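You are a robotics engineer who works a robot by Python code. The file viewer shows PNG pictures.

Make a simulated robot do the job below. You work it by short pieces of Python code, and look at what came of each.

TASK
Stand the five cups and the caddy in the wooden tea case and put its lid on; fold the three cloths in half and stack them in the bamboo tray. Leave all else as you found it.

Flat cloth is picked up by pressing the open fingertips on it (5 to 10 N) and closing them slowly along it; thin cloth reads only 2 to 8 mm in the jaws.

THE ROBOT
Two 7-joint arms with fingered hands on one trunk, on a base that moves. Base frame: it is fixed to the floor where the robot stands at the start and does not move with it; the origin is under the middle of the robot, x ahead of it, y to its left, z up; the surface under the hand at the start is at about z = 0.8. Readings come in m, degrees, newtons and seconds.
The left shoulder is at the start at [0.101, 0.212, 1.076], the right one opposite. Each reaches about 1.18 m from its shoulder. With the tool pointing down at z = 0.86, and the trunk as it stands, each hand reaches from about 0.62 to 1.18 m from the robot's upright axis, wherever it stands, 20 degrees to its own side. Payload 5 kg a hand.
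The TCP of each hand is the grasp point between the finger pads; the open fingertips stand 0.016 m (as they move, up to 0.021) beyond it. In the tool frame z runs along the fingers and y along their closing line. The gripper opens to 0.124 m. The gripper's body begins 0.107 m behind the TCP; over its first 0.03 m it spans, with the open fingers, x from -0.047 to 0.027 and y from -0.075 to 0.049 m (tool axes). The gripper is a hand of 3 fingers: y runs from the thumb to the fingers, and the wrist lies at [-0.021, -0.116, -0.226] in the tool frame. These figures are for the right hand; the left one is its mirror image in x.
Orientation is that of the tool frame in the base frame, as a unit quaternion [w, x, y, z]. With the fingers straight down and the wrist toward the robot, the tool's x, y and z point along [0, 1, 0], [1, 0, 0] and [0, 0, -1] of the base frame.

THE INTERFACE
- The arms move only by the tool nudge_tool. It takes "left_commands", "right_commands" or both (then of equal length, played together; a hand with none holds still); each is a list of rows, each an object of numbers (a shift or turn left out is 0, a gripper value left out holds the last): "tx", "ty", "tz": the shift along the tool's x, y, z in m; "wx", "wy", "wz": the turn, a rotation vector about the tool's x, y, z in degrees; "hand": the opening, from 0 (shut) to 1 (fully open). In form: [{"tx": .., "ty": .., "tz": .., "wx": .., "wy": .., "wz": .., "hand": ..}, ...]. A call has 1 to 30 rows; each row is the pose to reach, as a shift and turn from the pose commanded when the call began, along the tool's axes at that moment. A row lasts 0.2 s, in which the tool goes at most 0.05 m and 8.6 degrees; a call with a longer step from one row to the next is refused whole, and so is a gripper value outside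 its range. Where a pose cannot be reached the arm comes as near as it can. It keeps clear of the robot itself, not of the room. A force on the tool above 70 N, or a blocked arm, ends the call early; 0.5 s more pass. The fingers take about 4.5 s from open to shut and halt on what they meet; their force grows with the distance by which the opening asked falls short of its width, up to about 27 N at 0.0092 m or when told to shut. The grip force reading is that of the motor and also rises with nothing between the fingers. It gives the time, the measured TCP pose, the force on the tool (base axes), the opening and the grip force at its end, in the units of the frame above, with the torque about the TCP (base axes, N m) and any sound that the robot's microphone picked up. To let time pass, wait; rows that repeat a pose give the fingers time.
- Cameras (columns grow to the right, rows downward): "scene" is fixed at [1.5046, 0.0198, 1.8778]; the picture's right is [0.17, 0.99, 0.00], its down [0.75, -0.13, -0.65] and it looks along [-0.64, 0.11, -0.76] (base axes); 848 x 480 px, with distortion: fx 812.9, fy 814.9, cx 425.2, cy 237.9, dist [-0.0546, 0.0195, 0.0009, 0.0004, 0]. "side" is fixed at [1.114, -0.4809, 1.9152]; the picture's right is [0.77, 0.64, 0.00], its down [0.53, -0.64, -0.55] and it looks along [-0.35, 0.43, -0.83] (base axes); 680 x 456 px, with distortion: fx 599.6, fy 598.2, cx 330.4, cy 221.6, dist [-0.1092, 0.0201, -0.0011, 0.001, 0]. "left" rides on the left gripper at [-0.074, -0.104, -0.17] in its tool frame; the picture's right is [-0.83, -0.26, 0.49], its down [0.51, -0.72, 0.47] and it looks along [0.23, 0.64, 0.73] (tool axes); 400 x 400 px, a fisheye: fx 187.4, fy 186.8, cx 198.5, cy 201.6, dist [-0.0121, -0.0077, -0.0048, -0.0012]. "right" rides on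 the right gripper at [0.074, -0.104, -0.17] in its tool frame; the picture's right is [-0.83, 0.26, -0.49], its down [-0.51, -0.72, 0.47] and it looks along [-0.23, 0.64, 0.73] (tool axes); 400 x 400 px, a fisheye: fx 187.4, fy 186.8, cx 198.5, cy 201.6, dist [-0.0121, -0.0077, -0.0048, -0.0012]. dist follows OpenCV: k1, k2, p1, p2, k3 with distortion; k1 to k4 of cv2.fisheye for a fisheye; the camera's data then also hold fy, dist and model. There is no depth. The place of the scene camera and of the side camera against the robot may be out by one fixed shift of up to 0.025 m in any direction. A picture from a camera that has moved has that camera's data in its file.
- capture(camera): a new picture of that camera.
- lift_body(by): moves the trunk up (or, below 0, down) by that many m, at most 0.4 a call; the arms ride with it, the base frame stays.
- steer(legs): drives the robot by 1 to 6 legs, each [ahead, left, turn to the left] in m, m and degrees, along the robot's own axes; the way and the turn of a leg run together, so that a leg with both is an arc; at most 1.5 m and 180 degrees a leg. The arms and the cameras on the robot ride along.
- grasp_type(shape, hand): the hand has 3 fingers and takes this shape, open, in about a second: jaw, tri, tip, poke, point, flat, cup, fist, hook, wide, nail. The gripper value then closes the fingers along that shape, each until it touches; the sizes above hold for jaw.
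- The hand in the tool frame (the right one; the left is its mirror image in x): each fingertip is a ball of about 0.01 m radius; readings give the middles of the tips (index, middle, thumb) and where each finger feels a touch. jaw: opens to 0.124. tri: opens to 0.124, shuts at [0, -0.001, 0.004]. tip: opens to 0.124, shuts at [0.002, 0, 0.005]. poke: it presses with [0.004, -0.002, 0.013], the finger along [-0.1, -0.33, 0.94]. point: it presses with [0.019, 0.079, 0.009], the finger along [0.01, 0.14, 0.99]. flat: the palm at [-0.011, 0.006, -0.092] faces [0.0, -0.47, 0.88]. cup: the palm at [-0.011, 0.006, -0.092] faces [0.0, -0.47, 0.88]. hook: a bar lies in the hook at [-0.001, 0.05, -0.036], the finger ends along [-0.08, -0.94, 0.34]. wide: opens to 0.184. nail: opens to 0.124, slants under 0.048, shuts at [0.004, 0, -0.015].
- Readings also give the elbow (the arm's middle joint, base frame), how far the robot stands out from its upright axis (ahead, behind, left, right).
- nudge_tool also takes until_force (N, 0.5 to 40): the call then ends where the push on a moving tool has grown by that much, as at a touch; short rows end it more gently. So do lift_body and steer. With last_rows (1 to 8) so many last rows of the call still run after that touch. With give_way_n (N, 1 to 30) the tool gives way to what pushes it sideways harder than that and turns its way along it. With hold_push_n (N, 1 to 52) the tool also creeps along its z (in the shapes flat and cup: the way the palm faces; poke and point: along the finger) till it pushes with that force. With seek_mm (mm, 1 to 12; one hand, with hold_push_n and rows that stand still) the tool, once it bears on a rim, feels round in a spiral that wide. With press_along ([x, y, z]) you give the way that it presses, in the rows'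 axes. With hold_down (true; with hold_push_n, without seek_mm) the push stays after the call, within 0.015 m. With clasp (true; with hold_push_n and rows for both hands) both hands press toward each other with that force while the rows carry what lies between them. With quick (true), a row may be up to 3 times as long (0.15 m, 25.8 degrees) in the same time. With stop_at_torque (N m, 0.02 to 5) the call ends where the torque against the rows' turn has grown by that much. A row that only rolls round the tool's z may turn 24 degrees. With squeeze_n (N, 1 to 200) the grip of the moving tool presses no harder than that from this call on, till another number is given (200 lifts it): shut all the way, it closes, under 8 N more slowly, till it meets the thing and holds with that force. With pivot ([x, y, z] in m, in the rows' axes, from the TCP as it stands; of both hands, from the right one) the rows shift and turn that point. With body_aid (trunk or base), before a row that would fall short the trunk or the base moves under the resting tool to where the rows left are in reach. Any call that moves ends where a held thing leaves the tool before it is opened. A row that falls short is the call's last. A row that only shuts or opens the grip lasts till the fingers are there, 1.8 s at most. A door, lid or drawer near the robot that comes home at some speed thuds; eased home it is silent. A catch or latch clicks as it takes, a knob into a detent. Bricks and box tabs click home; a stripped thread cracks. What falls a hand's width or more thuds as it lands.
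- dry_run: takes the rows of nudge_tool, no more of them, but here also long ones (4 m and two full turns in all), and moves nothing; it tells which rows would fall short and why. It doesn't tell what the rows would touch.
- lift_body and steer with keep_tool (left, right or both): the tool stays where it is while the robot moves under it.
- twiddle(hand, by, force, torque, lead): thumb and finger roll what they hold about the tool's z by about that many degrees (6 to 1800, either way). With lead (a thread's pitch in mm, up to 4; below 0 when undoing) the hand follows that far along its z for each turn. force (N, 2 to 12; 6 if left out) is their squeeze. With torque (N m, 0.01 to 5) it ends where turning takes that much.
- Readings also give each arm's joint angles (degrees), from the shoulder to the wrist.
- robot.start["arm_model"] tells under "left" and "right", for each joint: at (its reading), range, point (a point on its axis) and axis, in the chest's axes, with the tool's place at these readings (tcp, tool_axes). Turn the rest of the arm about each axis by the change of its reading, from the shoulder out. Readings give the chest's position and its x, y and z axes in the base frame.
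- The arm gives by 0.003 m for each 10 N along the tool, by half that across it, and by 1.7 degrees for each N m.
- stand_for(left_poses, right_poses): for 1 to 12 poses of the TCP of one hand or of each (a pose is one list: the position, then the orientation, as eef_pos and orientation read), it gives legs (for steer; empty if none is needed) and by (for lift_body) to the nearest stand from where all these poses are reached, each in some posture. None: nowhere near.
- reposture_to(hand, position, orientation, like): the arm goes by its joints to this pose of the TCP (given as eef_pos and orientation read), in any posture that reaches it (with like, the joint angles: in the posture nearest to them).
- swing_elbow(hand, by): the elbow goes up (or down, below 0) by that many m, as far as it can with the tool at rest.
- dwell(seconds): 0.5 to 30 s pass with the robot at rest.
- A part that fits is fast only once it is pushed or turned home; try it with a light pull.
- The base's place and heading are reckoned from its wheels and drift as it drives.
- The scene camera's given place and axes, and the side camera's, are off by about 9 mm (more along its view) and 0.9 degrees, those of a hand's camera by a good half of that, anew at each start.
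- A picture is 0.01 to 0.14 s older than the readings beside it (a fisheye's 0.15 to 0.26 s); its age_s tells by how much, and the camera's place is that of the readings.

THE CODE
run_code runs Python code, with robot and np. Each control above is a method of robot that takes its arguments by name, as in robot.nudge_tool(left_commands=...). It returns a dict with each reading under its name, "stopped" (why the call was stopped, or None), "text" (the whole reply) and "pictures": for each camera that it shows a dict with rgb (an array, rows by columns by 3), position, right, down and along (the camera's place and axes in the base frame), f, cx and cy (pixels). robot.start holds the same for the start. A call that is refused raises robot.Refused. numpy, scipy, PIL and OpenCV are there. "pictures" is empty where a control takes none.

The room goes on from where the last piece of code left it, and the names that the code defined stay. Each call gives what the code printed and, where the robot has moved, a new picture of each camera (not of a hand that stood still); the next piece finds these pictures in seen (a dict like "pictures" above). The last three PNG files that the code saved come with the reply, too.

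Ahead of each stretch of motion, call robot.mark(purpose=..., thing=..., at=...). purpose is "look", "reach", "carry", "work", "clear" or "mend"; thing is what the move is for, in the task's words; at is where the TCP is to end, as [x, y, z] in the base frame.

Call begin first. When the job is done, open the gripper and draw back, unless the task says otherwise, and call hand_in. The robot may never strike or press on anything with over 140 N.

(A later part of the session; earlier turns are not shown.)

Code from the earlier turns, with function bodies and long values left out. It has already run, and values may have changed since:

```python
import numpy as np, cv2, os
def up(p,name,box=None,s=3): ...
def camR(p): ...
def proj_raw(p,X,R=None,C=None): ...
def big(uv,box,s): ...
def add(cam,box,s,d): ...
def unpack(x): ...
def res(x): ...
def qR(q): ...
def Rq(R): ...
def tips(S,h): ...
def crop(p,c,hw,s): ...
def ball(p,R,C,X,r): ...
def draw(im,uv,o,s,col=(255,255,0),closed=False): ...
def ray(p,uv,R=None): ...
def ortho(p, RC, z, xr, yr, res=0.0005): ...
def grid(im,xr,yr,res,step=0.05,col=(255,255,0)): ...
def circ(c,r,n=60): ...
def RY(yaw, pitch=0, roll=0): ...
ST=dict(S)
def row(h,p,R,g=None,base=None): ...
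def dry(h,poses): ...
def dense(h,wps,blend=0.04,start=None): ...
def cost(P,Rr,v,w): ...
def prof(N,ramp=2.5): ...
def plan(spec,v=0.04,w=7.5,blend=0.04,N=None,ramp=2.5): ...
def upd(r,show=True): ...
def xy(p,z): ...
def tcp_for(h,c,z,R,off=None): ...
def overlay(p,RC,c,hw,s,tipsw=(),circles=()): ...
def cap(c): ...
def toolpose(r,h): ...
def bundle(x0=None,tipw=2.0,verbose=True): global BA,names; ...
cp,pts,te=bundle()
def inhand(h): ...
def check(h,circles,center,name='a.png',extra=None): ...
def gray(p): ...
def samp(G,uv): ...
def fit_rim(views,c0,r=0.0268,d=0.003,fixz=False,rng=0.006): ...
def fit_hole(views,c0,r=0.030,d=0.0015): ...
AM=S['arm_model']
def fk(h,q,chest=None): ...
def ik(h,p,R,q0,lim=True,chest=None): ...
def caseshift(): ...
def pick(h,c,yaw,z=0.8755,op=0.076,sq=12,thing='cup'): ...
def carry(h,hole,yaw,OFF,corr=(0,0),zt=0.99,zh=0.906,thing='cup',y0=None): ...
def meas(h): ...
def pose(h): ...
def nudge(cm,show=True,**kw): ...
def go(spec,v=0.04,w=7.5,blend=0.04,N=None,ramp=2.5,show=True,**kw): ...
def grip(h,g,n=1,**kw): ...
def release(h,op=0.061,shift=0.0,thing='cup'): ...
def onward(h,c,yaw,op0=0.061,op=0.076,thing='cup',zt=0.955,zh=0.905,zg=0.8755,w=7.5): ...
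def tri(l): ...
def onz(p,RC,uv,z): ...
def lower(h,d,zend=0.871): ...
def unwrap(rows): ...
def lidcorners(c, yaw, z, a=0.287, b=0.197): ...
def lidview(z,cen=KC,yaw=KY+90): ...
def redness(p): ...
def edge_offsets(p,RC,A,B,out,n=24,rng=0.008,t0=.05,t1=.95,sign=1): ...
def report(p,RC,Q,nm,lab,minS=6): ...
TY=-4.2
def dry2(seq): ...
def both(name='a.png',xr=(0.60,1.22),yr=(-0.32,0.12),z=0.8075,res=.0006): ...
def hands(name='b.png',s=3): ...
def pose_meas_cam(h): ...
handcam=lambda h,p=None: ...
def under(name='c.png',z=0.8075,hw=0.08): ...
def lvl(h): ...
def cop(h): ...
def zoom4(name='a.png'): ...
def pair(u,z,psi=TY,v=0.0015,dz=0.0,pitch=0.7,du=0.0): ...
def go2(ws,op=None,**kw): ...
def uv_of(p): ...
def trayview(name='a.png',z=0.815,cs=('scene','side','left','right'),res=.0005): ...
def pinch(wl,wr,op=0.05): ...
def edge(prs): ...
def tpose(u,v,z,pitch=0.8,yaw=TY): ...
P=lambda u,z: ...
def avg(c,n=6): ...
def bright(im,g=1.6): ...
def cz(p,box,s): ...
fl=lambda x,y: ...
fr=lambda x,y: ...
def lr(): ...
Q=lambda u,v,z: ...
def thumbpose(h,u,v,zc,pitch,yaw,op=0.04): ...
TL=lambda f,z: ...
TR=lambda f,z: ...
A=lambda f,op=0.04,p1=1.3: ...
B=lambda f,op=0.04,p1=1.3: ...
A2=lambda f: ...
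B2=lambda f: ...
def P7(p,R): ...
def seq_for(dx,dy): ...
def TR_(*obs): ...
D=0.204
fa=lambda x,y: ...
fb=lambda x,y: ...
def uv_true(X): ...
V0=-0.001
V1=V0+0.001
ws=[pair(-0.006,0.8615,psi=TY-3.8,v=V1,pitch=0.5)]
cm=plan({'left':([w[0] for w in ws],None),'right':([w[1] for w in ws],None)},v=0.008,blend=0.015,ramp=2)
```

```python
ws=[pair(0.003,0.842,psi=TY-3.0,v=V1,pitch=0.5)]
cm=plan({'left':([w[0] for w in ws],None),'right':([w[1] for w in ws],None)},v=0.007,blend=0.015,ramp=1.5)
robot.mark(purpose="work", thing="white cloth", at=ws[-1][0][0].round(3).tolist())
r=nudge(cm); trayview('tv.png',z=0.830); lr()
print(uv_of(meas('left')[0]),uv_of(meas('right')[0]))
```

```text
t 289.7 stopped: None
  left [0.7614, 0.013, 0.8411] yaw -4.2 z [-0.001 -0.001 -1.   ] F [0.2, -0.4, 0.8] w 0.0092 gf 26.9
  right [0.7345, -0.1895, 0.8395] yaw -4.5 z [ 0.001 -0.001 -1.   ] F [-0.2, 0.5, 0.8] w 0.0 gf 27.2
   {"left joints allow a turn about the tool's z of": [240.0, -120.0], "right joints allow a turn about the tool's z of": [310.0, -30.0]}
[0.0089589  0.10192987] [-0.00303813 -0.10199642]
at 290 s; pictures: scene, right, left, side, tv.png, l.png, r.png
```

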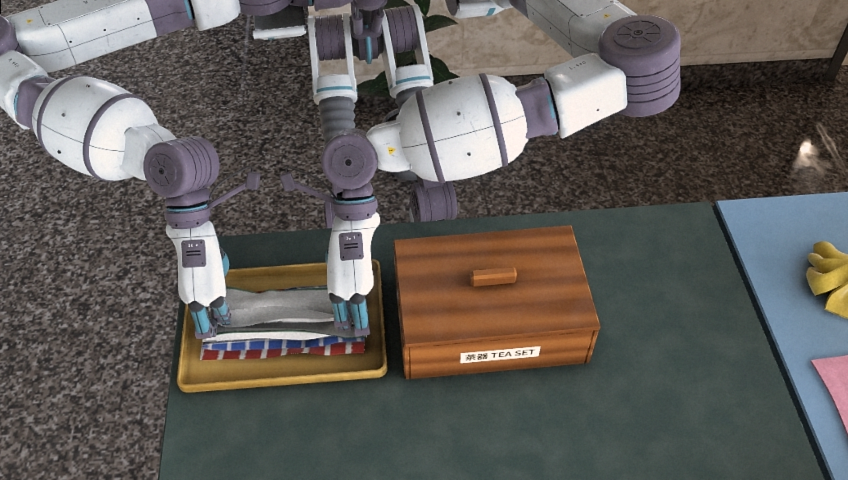

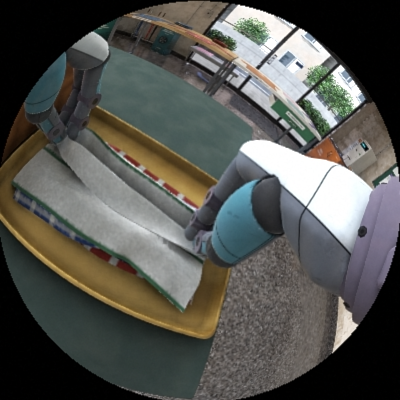

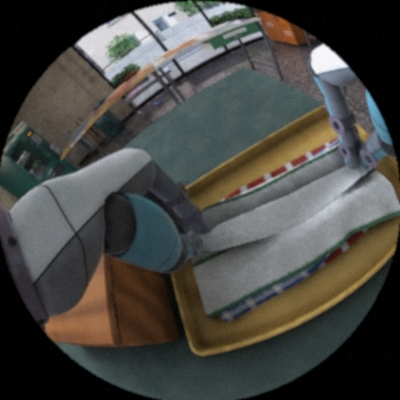

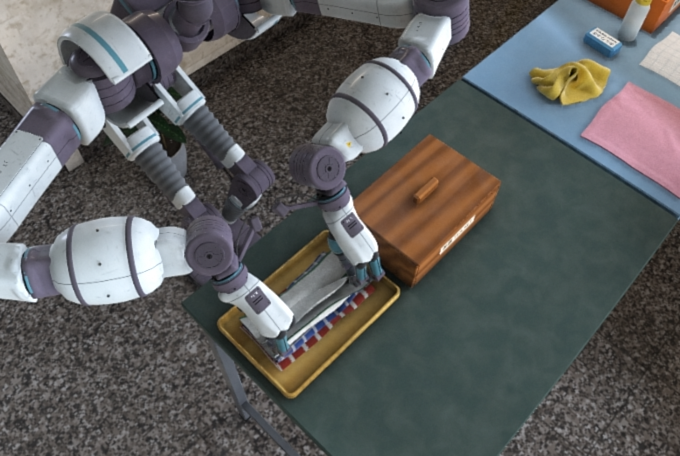

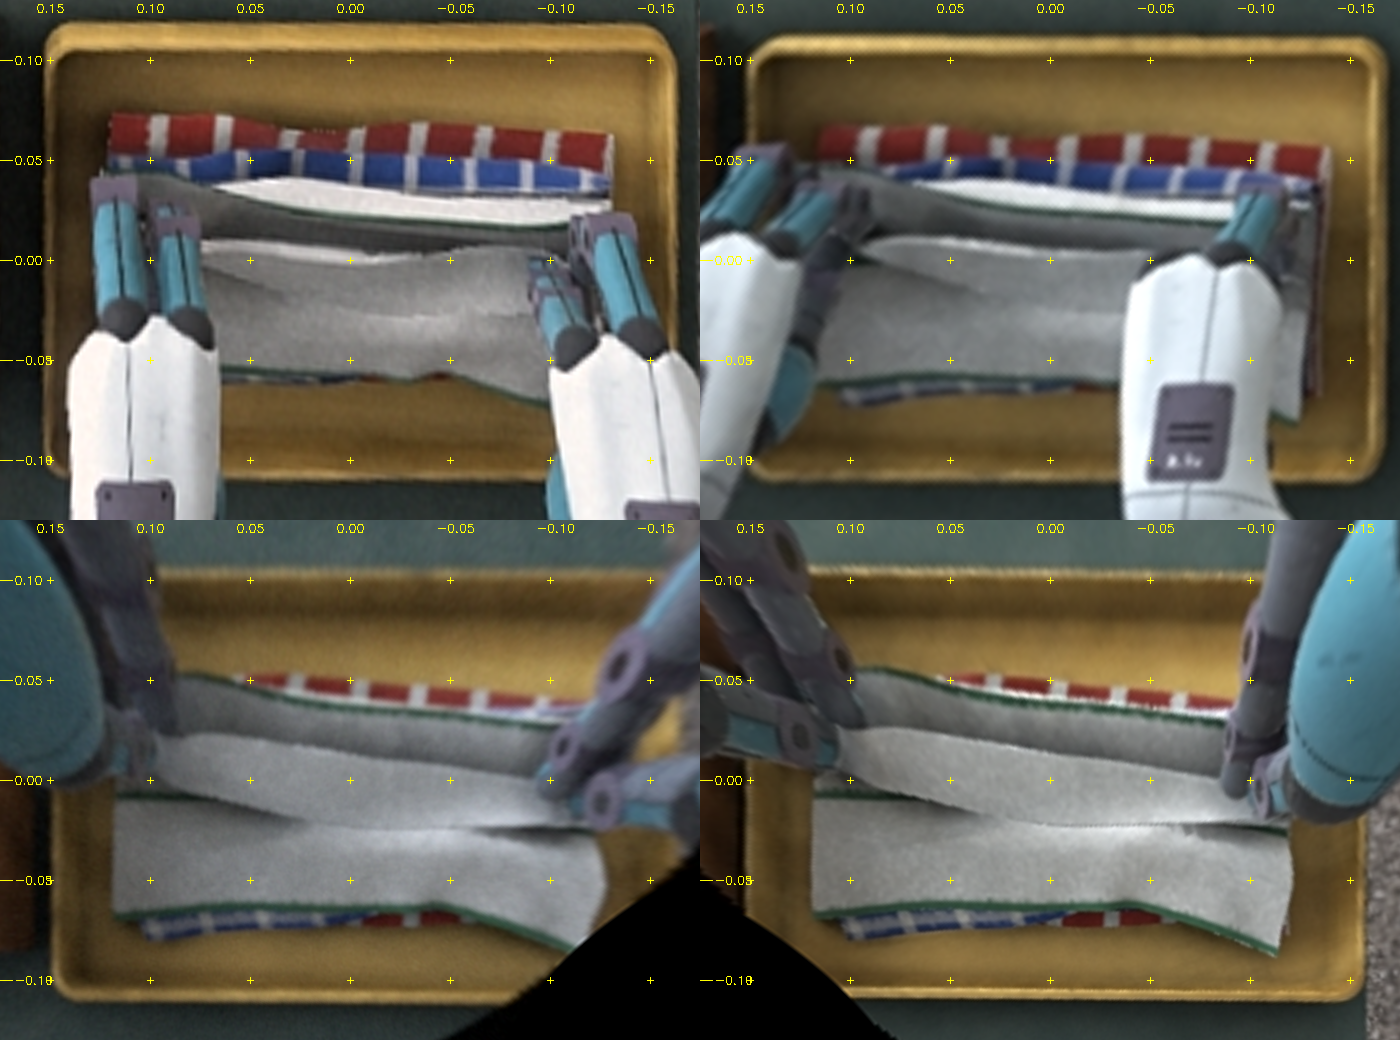

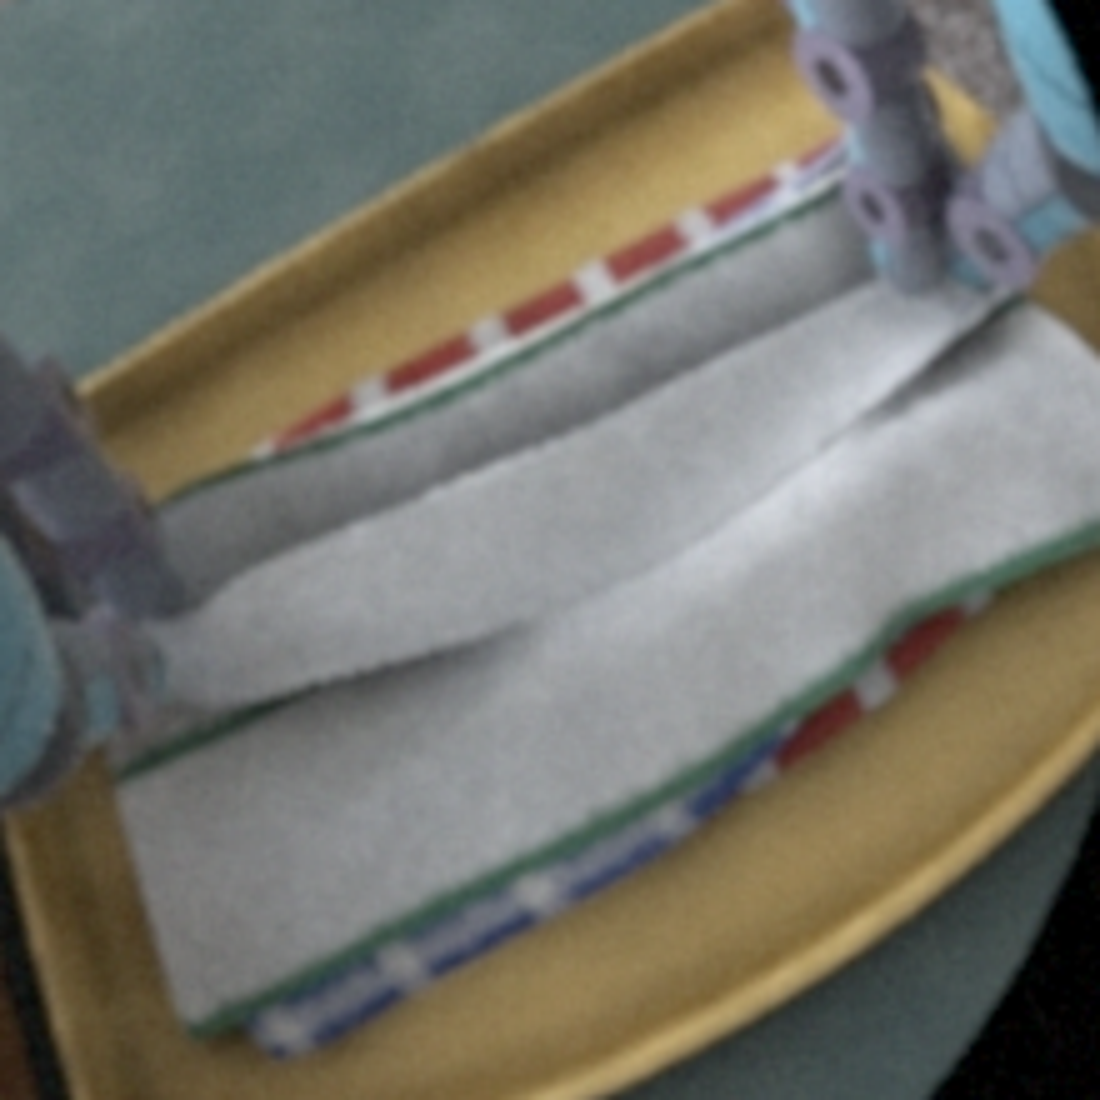

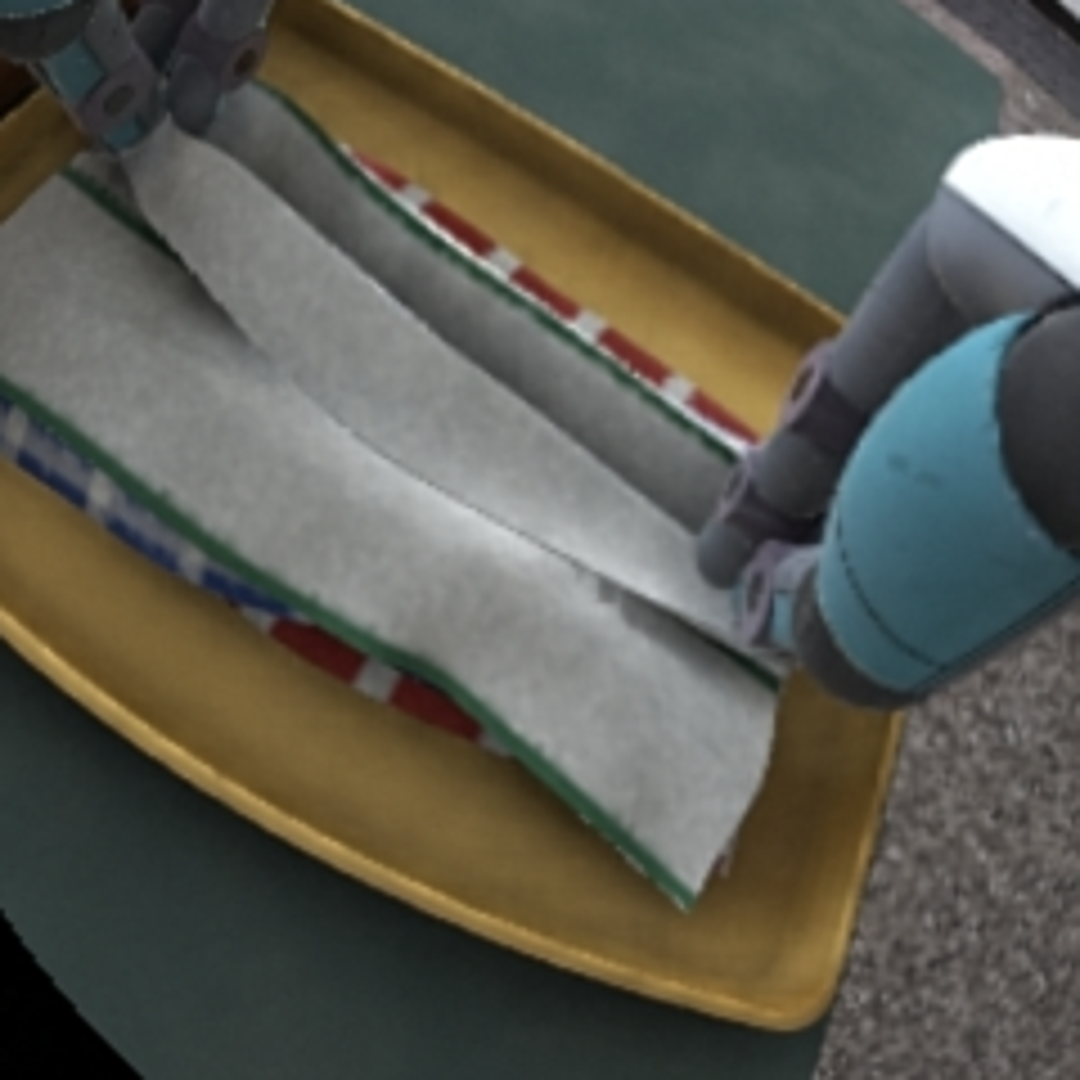

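```python
ws=[pair(-0.020,0.8465,psi=TY-4.2,v=V1,pitch=0.5)]
cm=plan({'left':([w[0] for w in ws],None),'right':([w[1] for w in ws],None)},v=0.007,blend=0.015,ramp=1.5)
robot.mark(purpose="work", thing="white cloth", at=ws[-1][0][0].round(3).tolist())
r=nudge(cm); trayview('tv.png',z=0.830); lr()
print(uv_of(meas('left')[0]),uv_of(meas('right')[0]))
```

```text
t 291.1 stopped: None
  left [0.7408, 0.0152, 0.8447] yaw -4.2 z [-0.001 -0.001 -1.   ] F [0.1, -0.3, -0.1] w 0.0092 gf 26.9
  right [0.7092, -0.1868, 0.8443] yaw -4.5 z [ 0.004 -0.002 -1.   ] F [-0.1, 0.5, 0.3] w 0.0 gf 27.1
   {"left joints allow a turn about the tool's z of": [240.0, -90.0], "right joints allow a turn about the tool's z of": [310.0, -40.0]}
[-0.0117469   0.10261525] [-0.02846792 -0.1011566 ]
at 291 s; pictures: scene, right, left, side, tv.png, l.png, r.png
```

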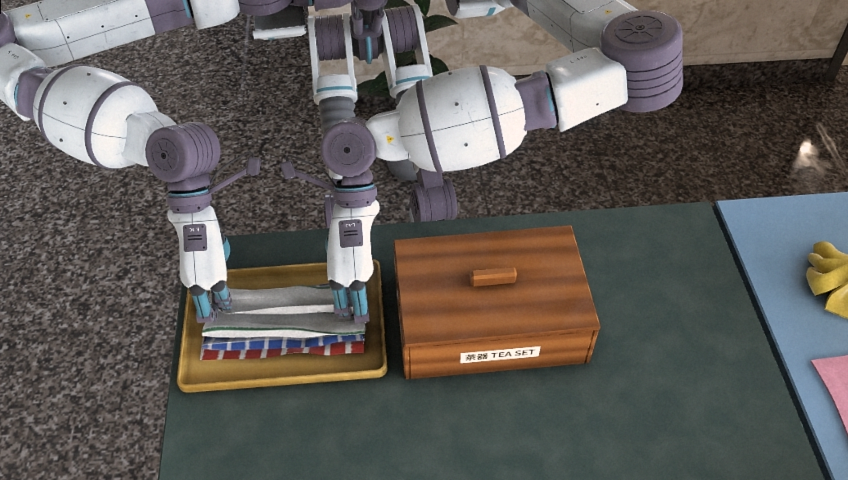

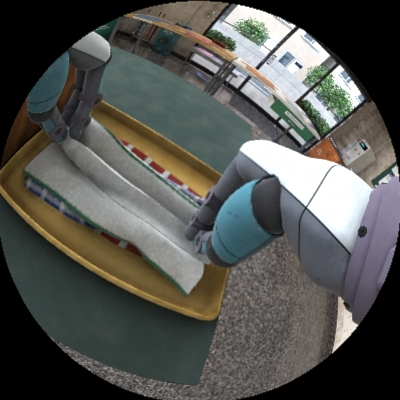

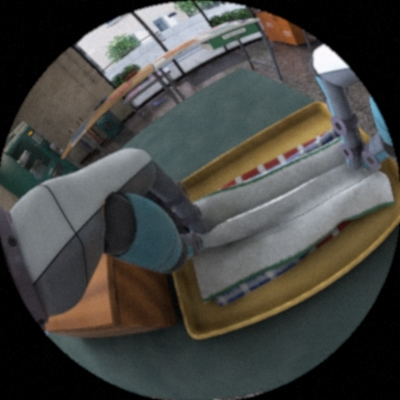

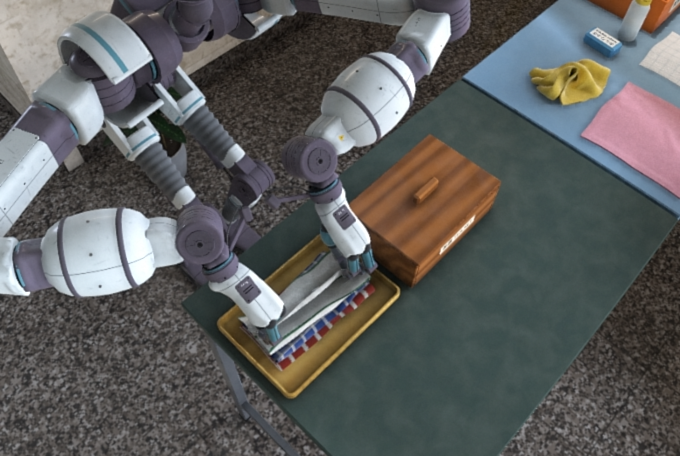

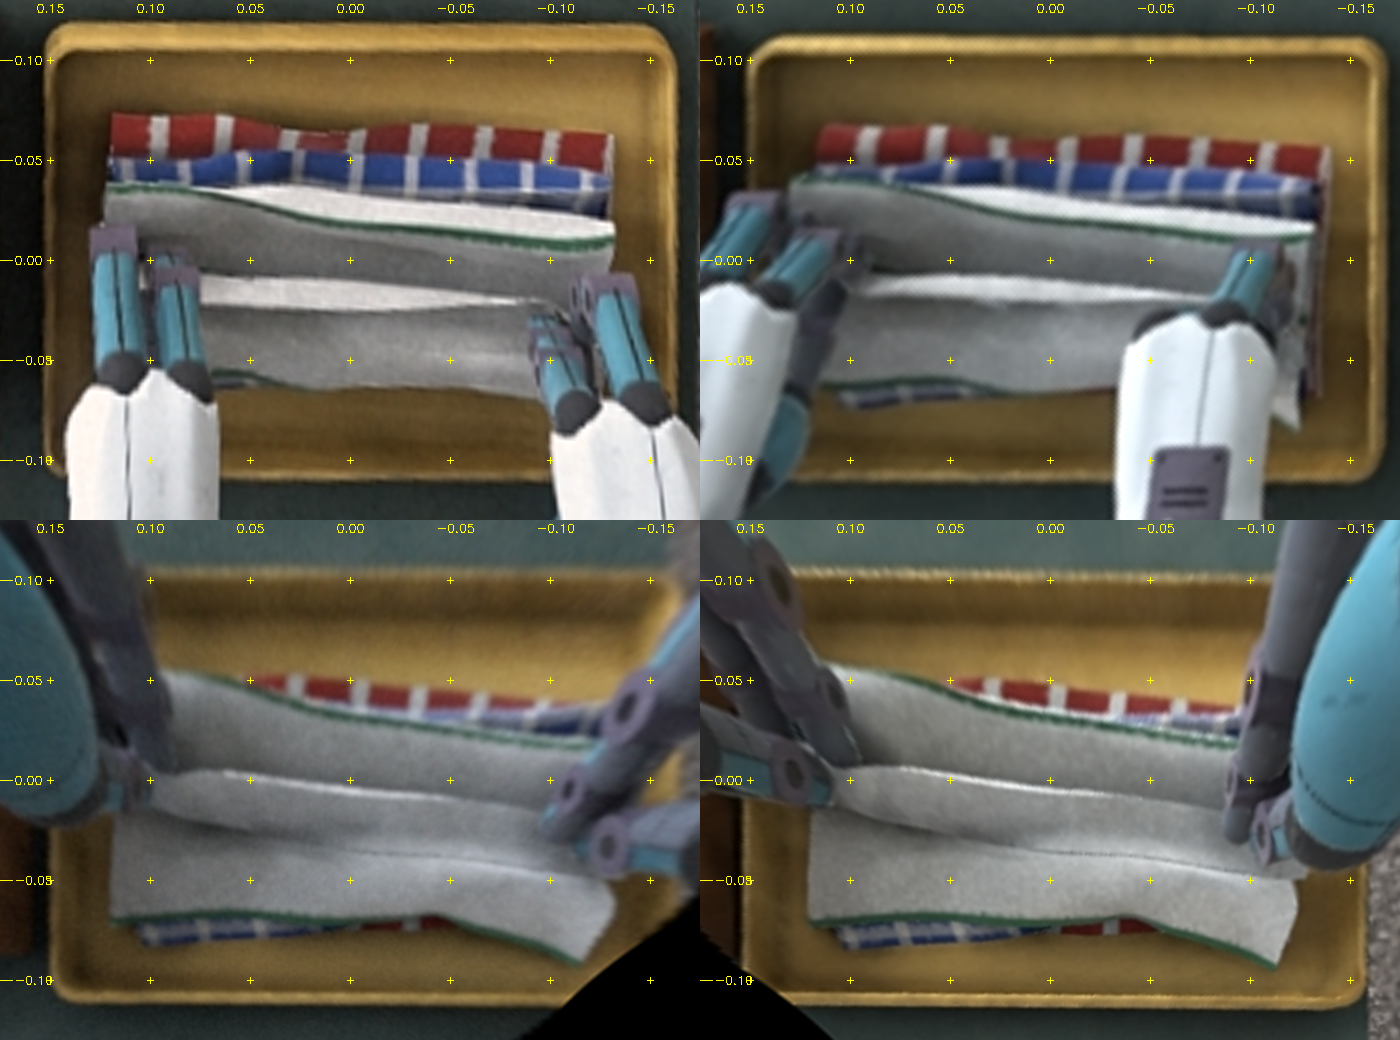

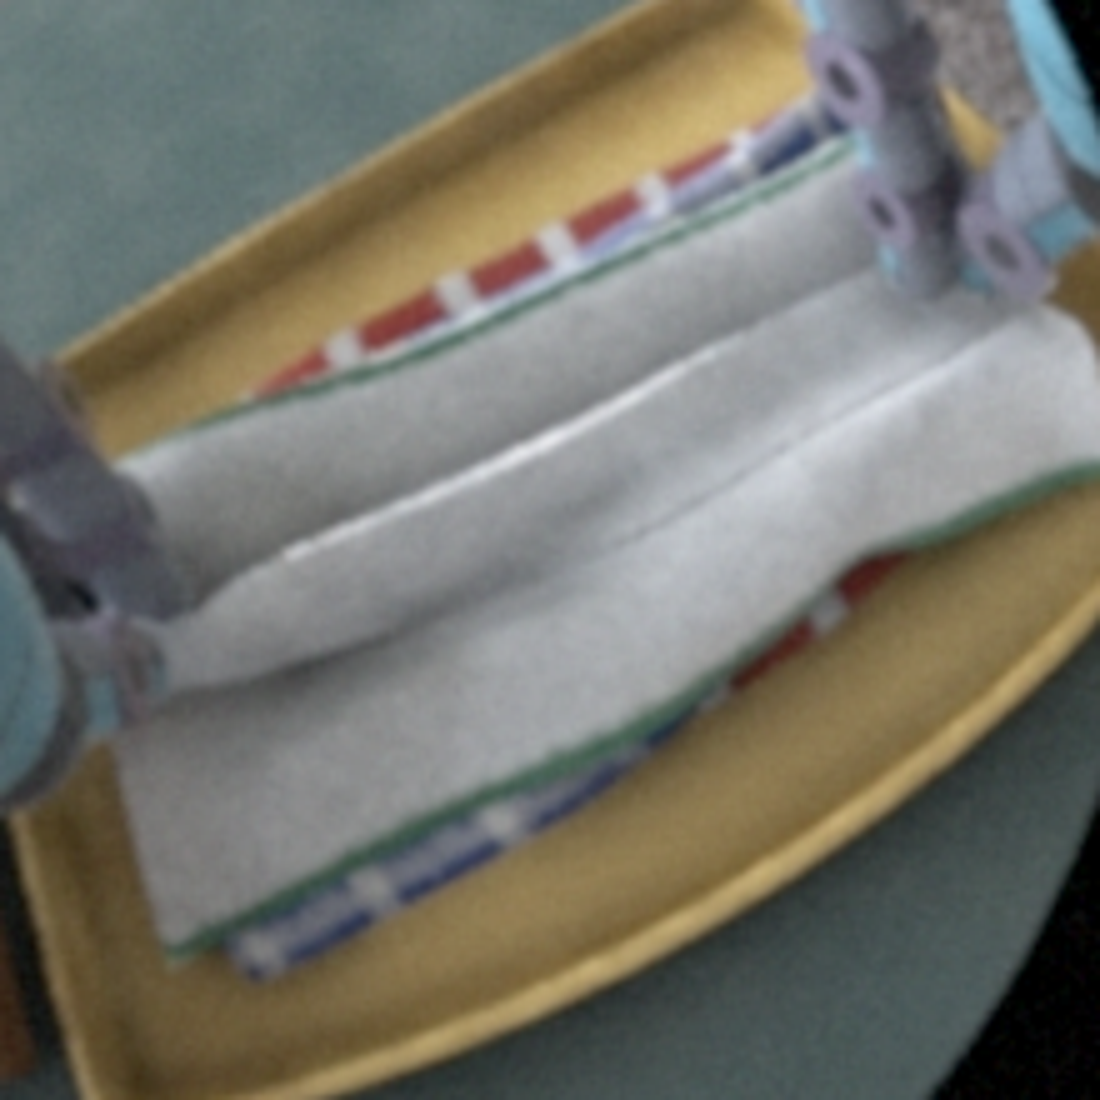

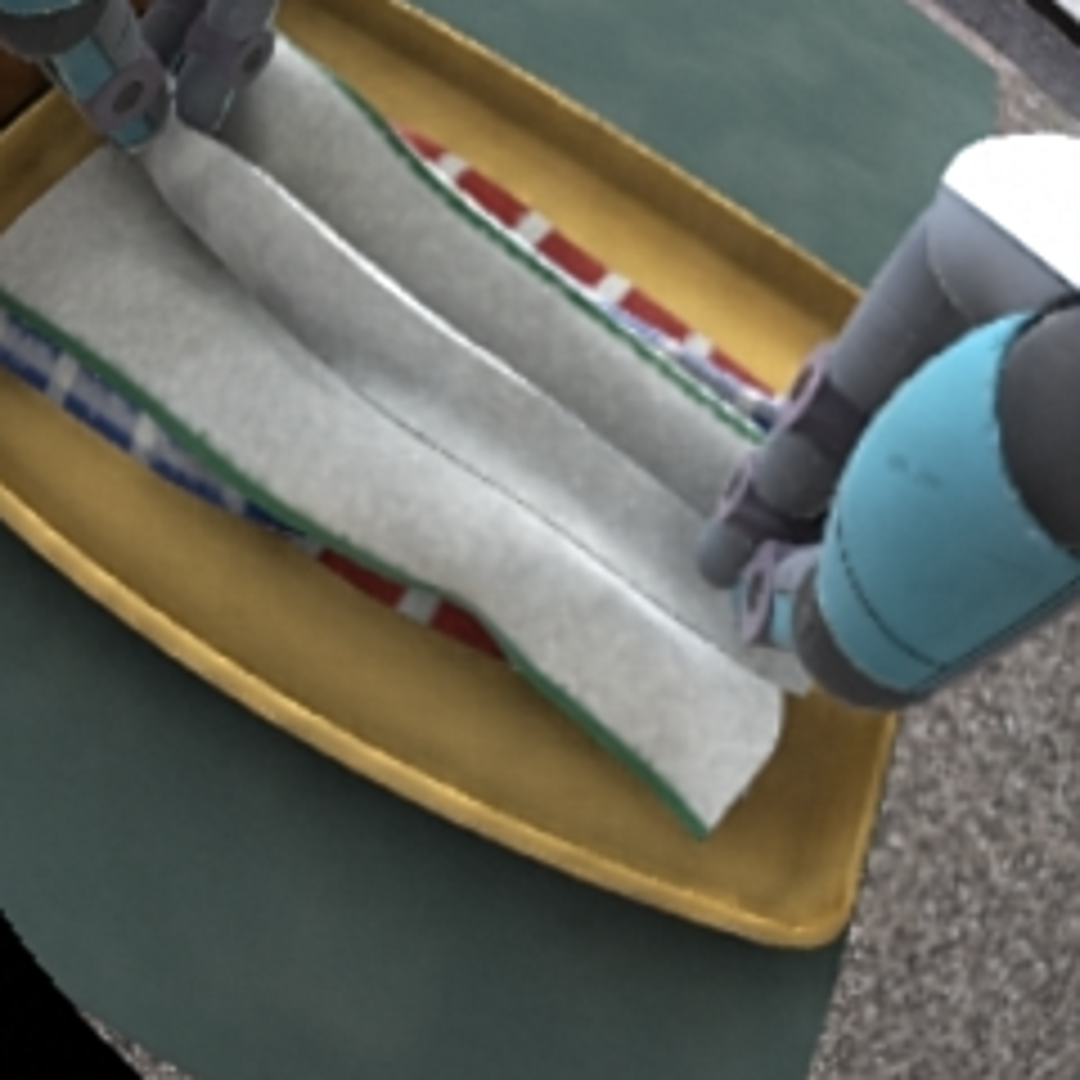

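```python
ws=[pair(-0.019,0.864,psi=TY-4.2,v=V1,dz=-0.012,pitch=0.5),pair(-0.043,0.865,psi=TY-6.5,v=V1,dz=-0.012,pitch=0.5)]
cm=plan({'left':([w[0] for w in ws],None),'right':([w[1] for w in ws],None)},v=0.008,blend=0.006,ramp=1.5)
robot.mark(purpose="work", thing="white cloth", at=ws[-1][0][0].round(3).tolist())
r=nudge(cm); trayview('tv.png',z=0.830); lr()
print(uv_of(meas('left')[0]),uv_of(meas('right')[0]))
```

```text
t 293.2 stopped: None
  left [0.7219, 0.0159, 0.8578] yaw -4.2 z [-0.001 -0.001 -1.   ] F [0.2, -0.2, -0.1] w 0.0092 gf 26.9
  right [0.6823, -0.1837, 0.8688] yaw -4.5 z [ 0.003 -0.003 -1.   ] F [-0.2, 0.6, 0.4] w 0.0 gf 27.1
   {"left joints allow a turn about the tool's z of": [250.0, -90.0], "right joints allow a turn about the tool's z of": [310.0, -40.0]}
[-0.03064741  0.10192917] [-0.05552272 -0.10003503]
at 293 s; pictures: scene, right, left, side, tv.png, l.png, r.png
```

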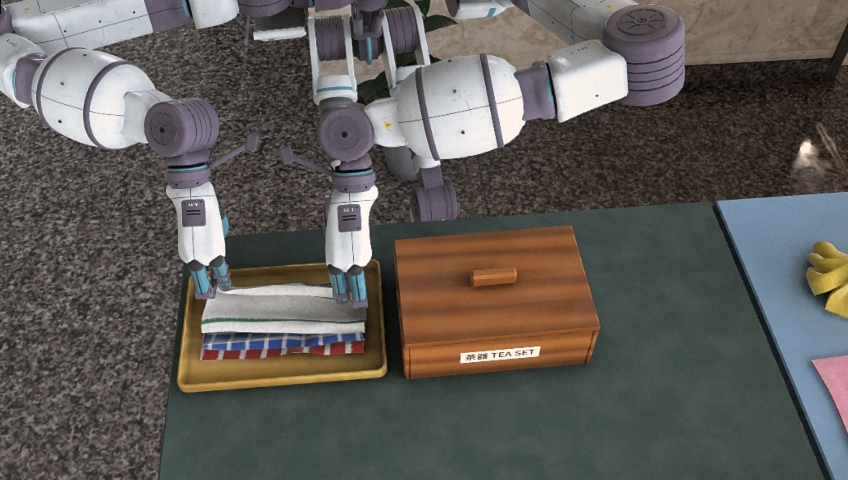

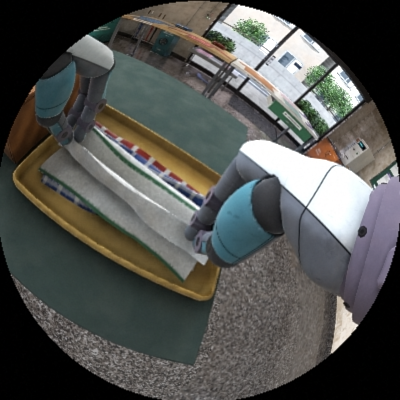

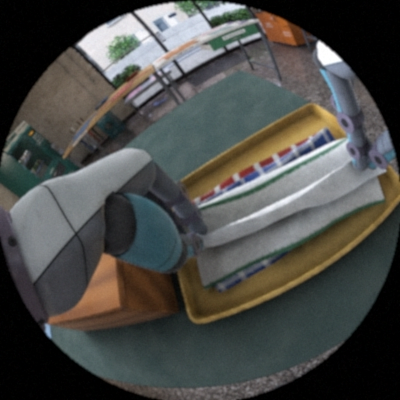

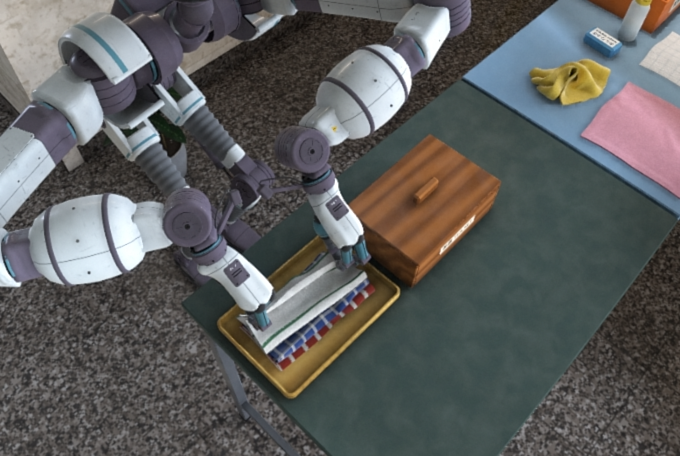

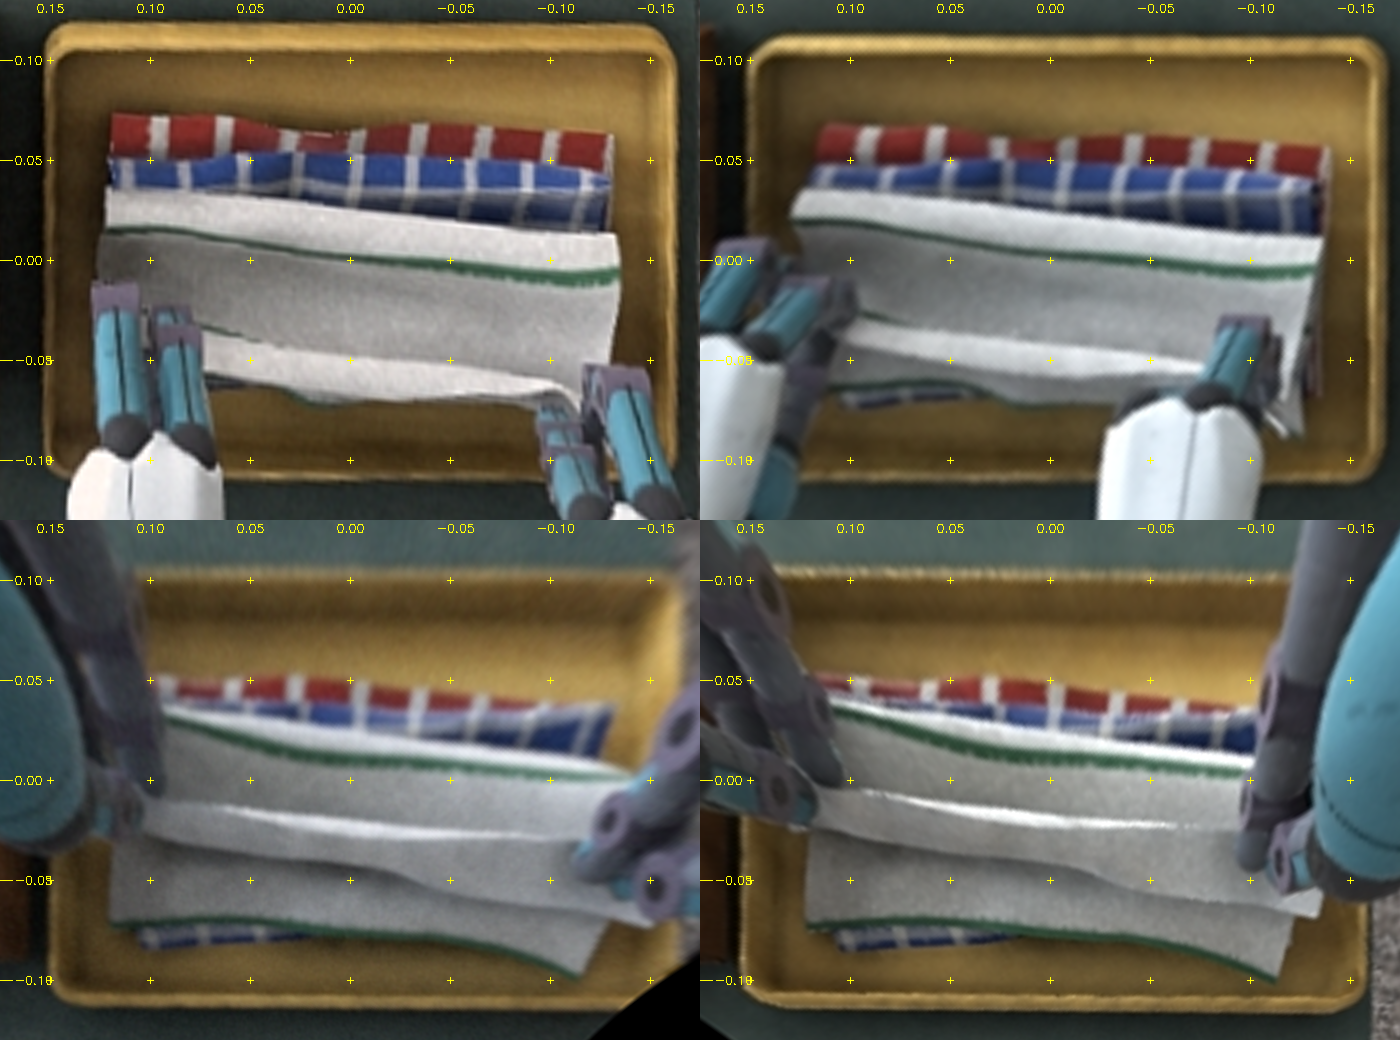

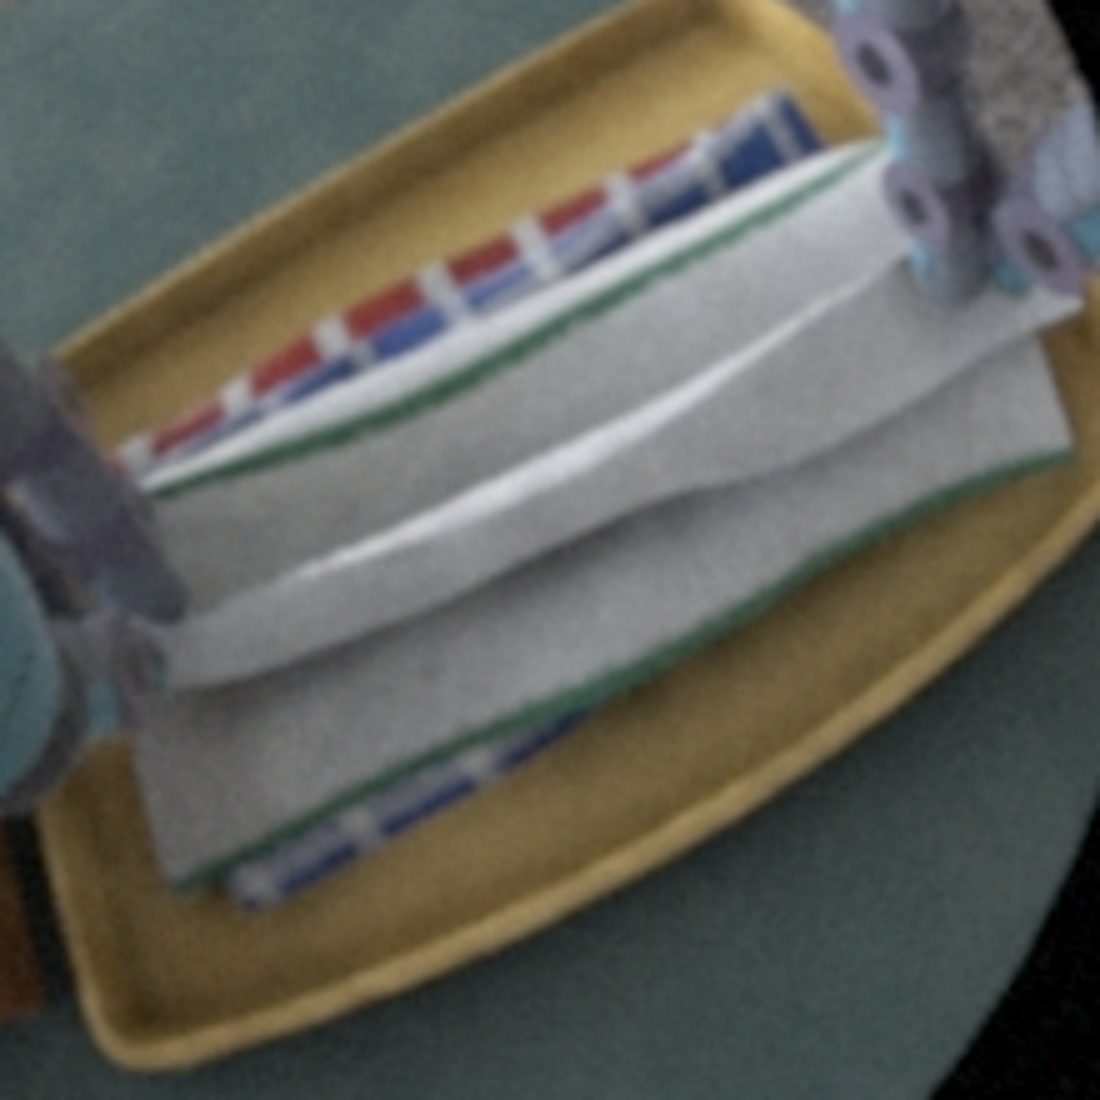

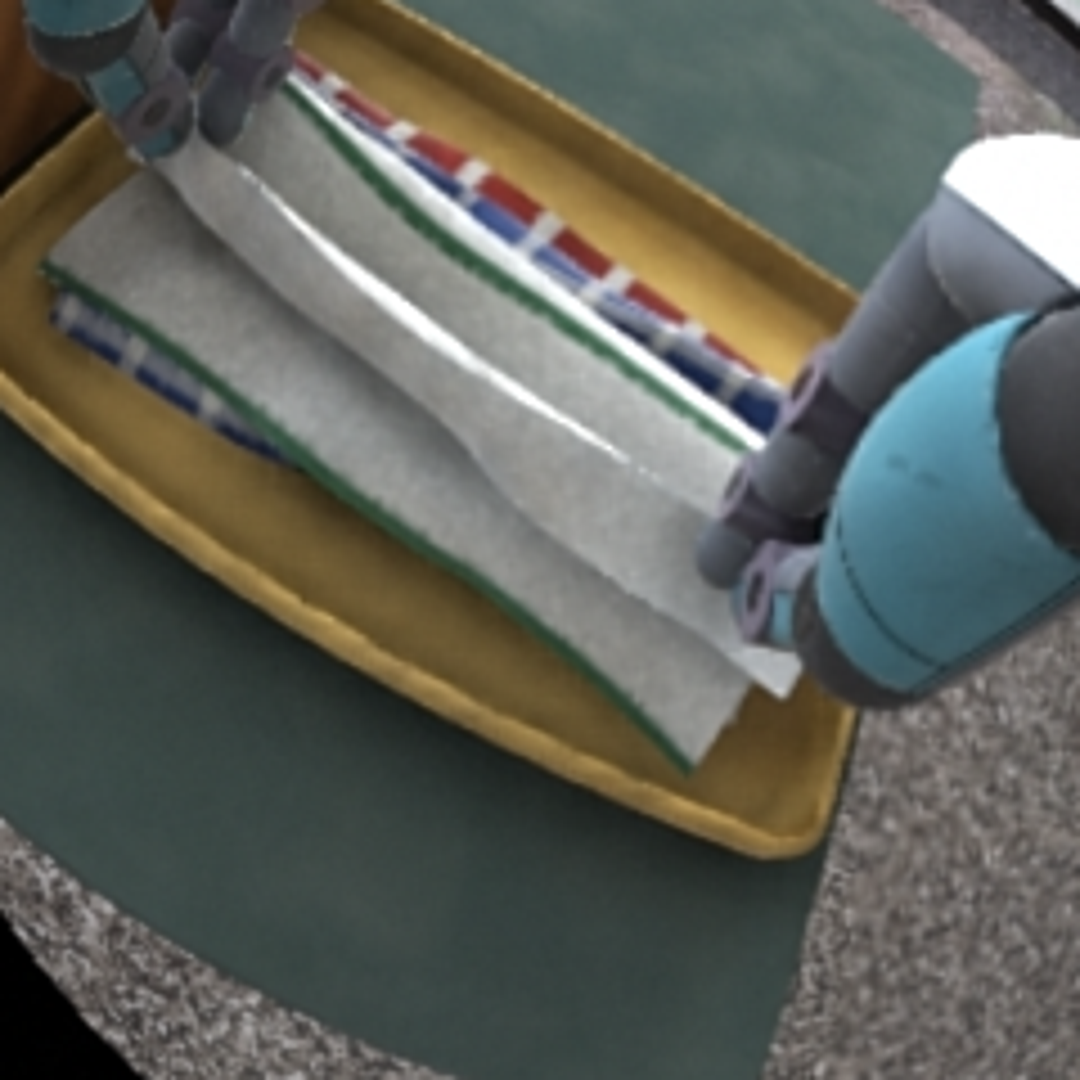

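```python
sd=cap('side')
for uv in((495,455),(590,330),(677,216),(185,303),(370,455)): print(uv,onz(sd,cp['side'],uv,0.807).round(3))
def PP(x,y,z,yaw=-4.2,pitch=0.5,dz=0):
    b=np.radians(yaw); n=np.array([-np.sin(b),np.cos(b)]); M=np.array([x,y]); R=RY(yaw,pitch)
    return (np.array([*(M+n*D/2),z+dz/2]),R),(np.array([*(M-n*D/2),z-dz/2]),R)
for yc in(0.0,0.08,0.15):
  for x1 in(1.18,1.15):
    S_=[pair(-0.06,1.075),PP(x1,yc,1.07),PP(x1,yc,1.025),PP(x1-0.21,yc,0.83),PP(x1-0.13,yc,0.82)]
    t=robot.dry_run(left_commands=[row('left',*a) for a,b in S_],right_commands=[row('right',*b) for a,b in S_])['text']
    out=[]
    for h,k in(('left',0),('right',1)):
        q=np.array(ST[h+'_joint angles'],float); rg=np.array(AM[h]['range'])
        for s in S_[1:3]:
            q,e=ik(h,*s[k],q); m=np.minimum(q-rg[:,0],rg[:,1]-q); out.append('%s e%.0f m%.0f(J%d) J4 %.0f'%(h[0],e,m.min(),m.argmin()+1,q[3]))
    print(yc,x1,[l[:200] for l in t.split('\n') if 'fingertips' not in l],out)
```

```text
(495, 455) [[ 1.189 -0.098  0.807]]
(590, 330) [[1.211 0.239 0.807]]
(677, 216) [[1.244 0.639 0.807]]
(185, 303) [[ 0.536 -0.247  0.807]]
(370, 455) [[ 1.014 -0.241  0.807]]
0.0 1.18 ['left hand would fall short: row 2, 3 (row 2: the arm is stretched; short by 0.046 m and 0.0 degrees; another posture of the arm reaches the last pose; with body_aid the robot looks for a place from wh'] ['l e29 m7(J4) J4 9', 'l e22 m7(J4) J4 9', 'r e0 m4(J7) J4 20', 'r e0 m9(J7) J4 29']
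0.0 1.15 ['left hand would fall short: row 2, 3 (row 2: the arm is stretched; short by 0.015 m and 0.0 degrees; another posture of the arm reaches the last pose; with body_aid the robot looks for a place from wh'] ['l e7 m7(J4) J4 9', 'l e0 m7(J4) J4 9', 'r e0 m14(J7) J4 40', 'r e0 m16(J7) J4 44']
0.08 1.18 ['left hand would fall short: row 2, 3 (row 2: the arm is stretched; short by 0.03 m and 0.0 degrees; another posture of the arm reaches the last pose; with body_aid the robot looks for a place from whi'] ['l e17 m7(J4) J4 9', 'l e10 m7(J4) J4 9', 'r e0 m9(J7) J4 21', 'r e0 m14(J7) J4 29']
0.08 1.15 ['every row is in reach'] ['l e0 m20(J4) J4 22', 'l e0 m28(J4) J4 30', 'r e0 m19(J7) J4 40', 'r e0 m22(J7) J4 44']
0.15 1.18 ['left hand would fall short: row 2, 3 (row 2: the arm is stretched; short by 0.022 m and 0.0 degrees; another posture of the arm reaches the last pose; with body_aid the robot looks for a place from wh'] ['l e11 m7(J4) J4 9', 'l e4 m7(J4) J4 9', 'r e0 m7(J4) J4 9', 'r e0 m15(J7) J4 25']
0.15 1.15 ['every row is in reach'] ['l e0 m27(J4) J4 29', 'l e0 m33(J1) J4 35', 'r e0 m22(J7) J4 37', 'r e0 m25(J7) J4 42']
at 293 s; pictures: scene, side
```

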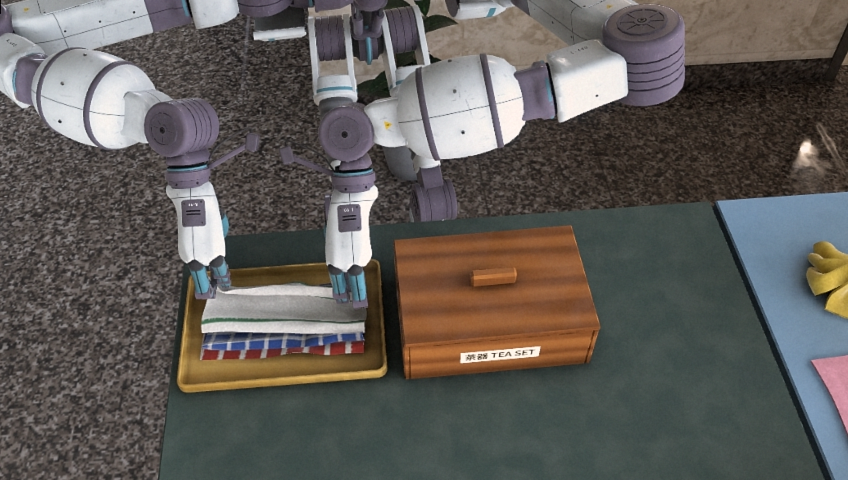

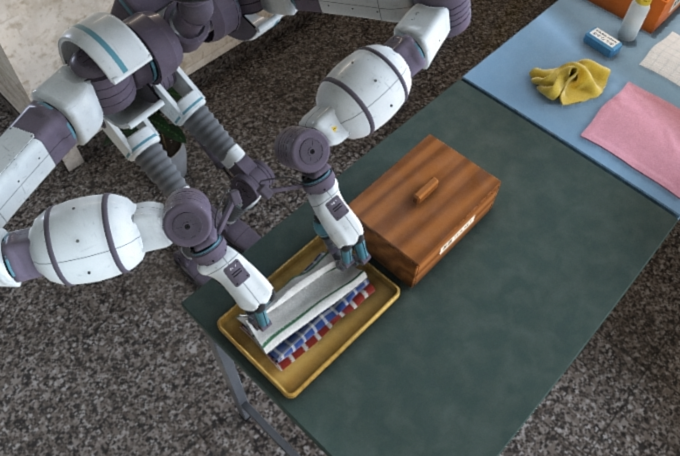

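```python
X1,YC=1.165,-0.055
ws=[pair(-0.030,0.935,psi=TY-4,v=V1,pitch=0.5),pair(-0.055,1.09,psi=TY-2,v=V1,pitch=0.5),pair(0.15,1.095,v=0.02,pitch=6),PP(X1,YC,1.05,pitch=17)]
cm=plan({'left':([w[0] for w in ws],None),'right':([w[1] for w in ws],None)},v=0.026,blend=0.035,ramp=3.5)
d=robot.dry_run(**cm)['text'] if len(cm['left_commands'])<=30 else 'long'; print(len(cm['left_commands']),d[:300])
if d.startswith('every'):
    robot.mark(purpose="mend", thing="white cloth", at=ws[-1][0][0].round(3).tolist())
    r=nudge(cm); trayview('tv.png',z=0.822,cs=('scene','side'))
```

```text
30 every row is in reach
left fingertips at the last pose, as now bent (base frame): [[1.193, 0.037, 1.045], [1.196, 0.062, 1.048], [1.178, 0.049, 1.045]]
right fingertips at the last pose, as now bent (base frame): [[1.159, -0.151, 1.043], [1.166, -0.173, 1.046], [1.151, -0.162, 1.045]]
t 299.7 stopped: None
  left [1.1753, 0.0481, 1.0442] yaw -4.3 z [ 0.281 -0.026 -0.959] F [0.2, -0.6, 0.1] w 0.0092 gf 27.3
  right [1.1577, -0.1578, 1.0468] yaw -4.4 z [ 0.286 -0.029 -0.958] F [0.2, 1.1, 0.5] w 0.0 gf 26.8
   {"left joints allow a turn about the tool's z of": [30.0, -30.0], "right joints allow a turn about the tool's z of": [70.0, -10.0]}
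at 301 s; pictures: scene, right, left, side, tv.png
```

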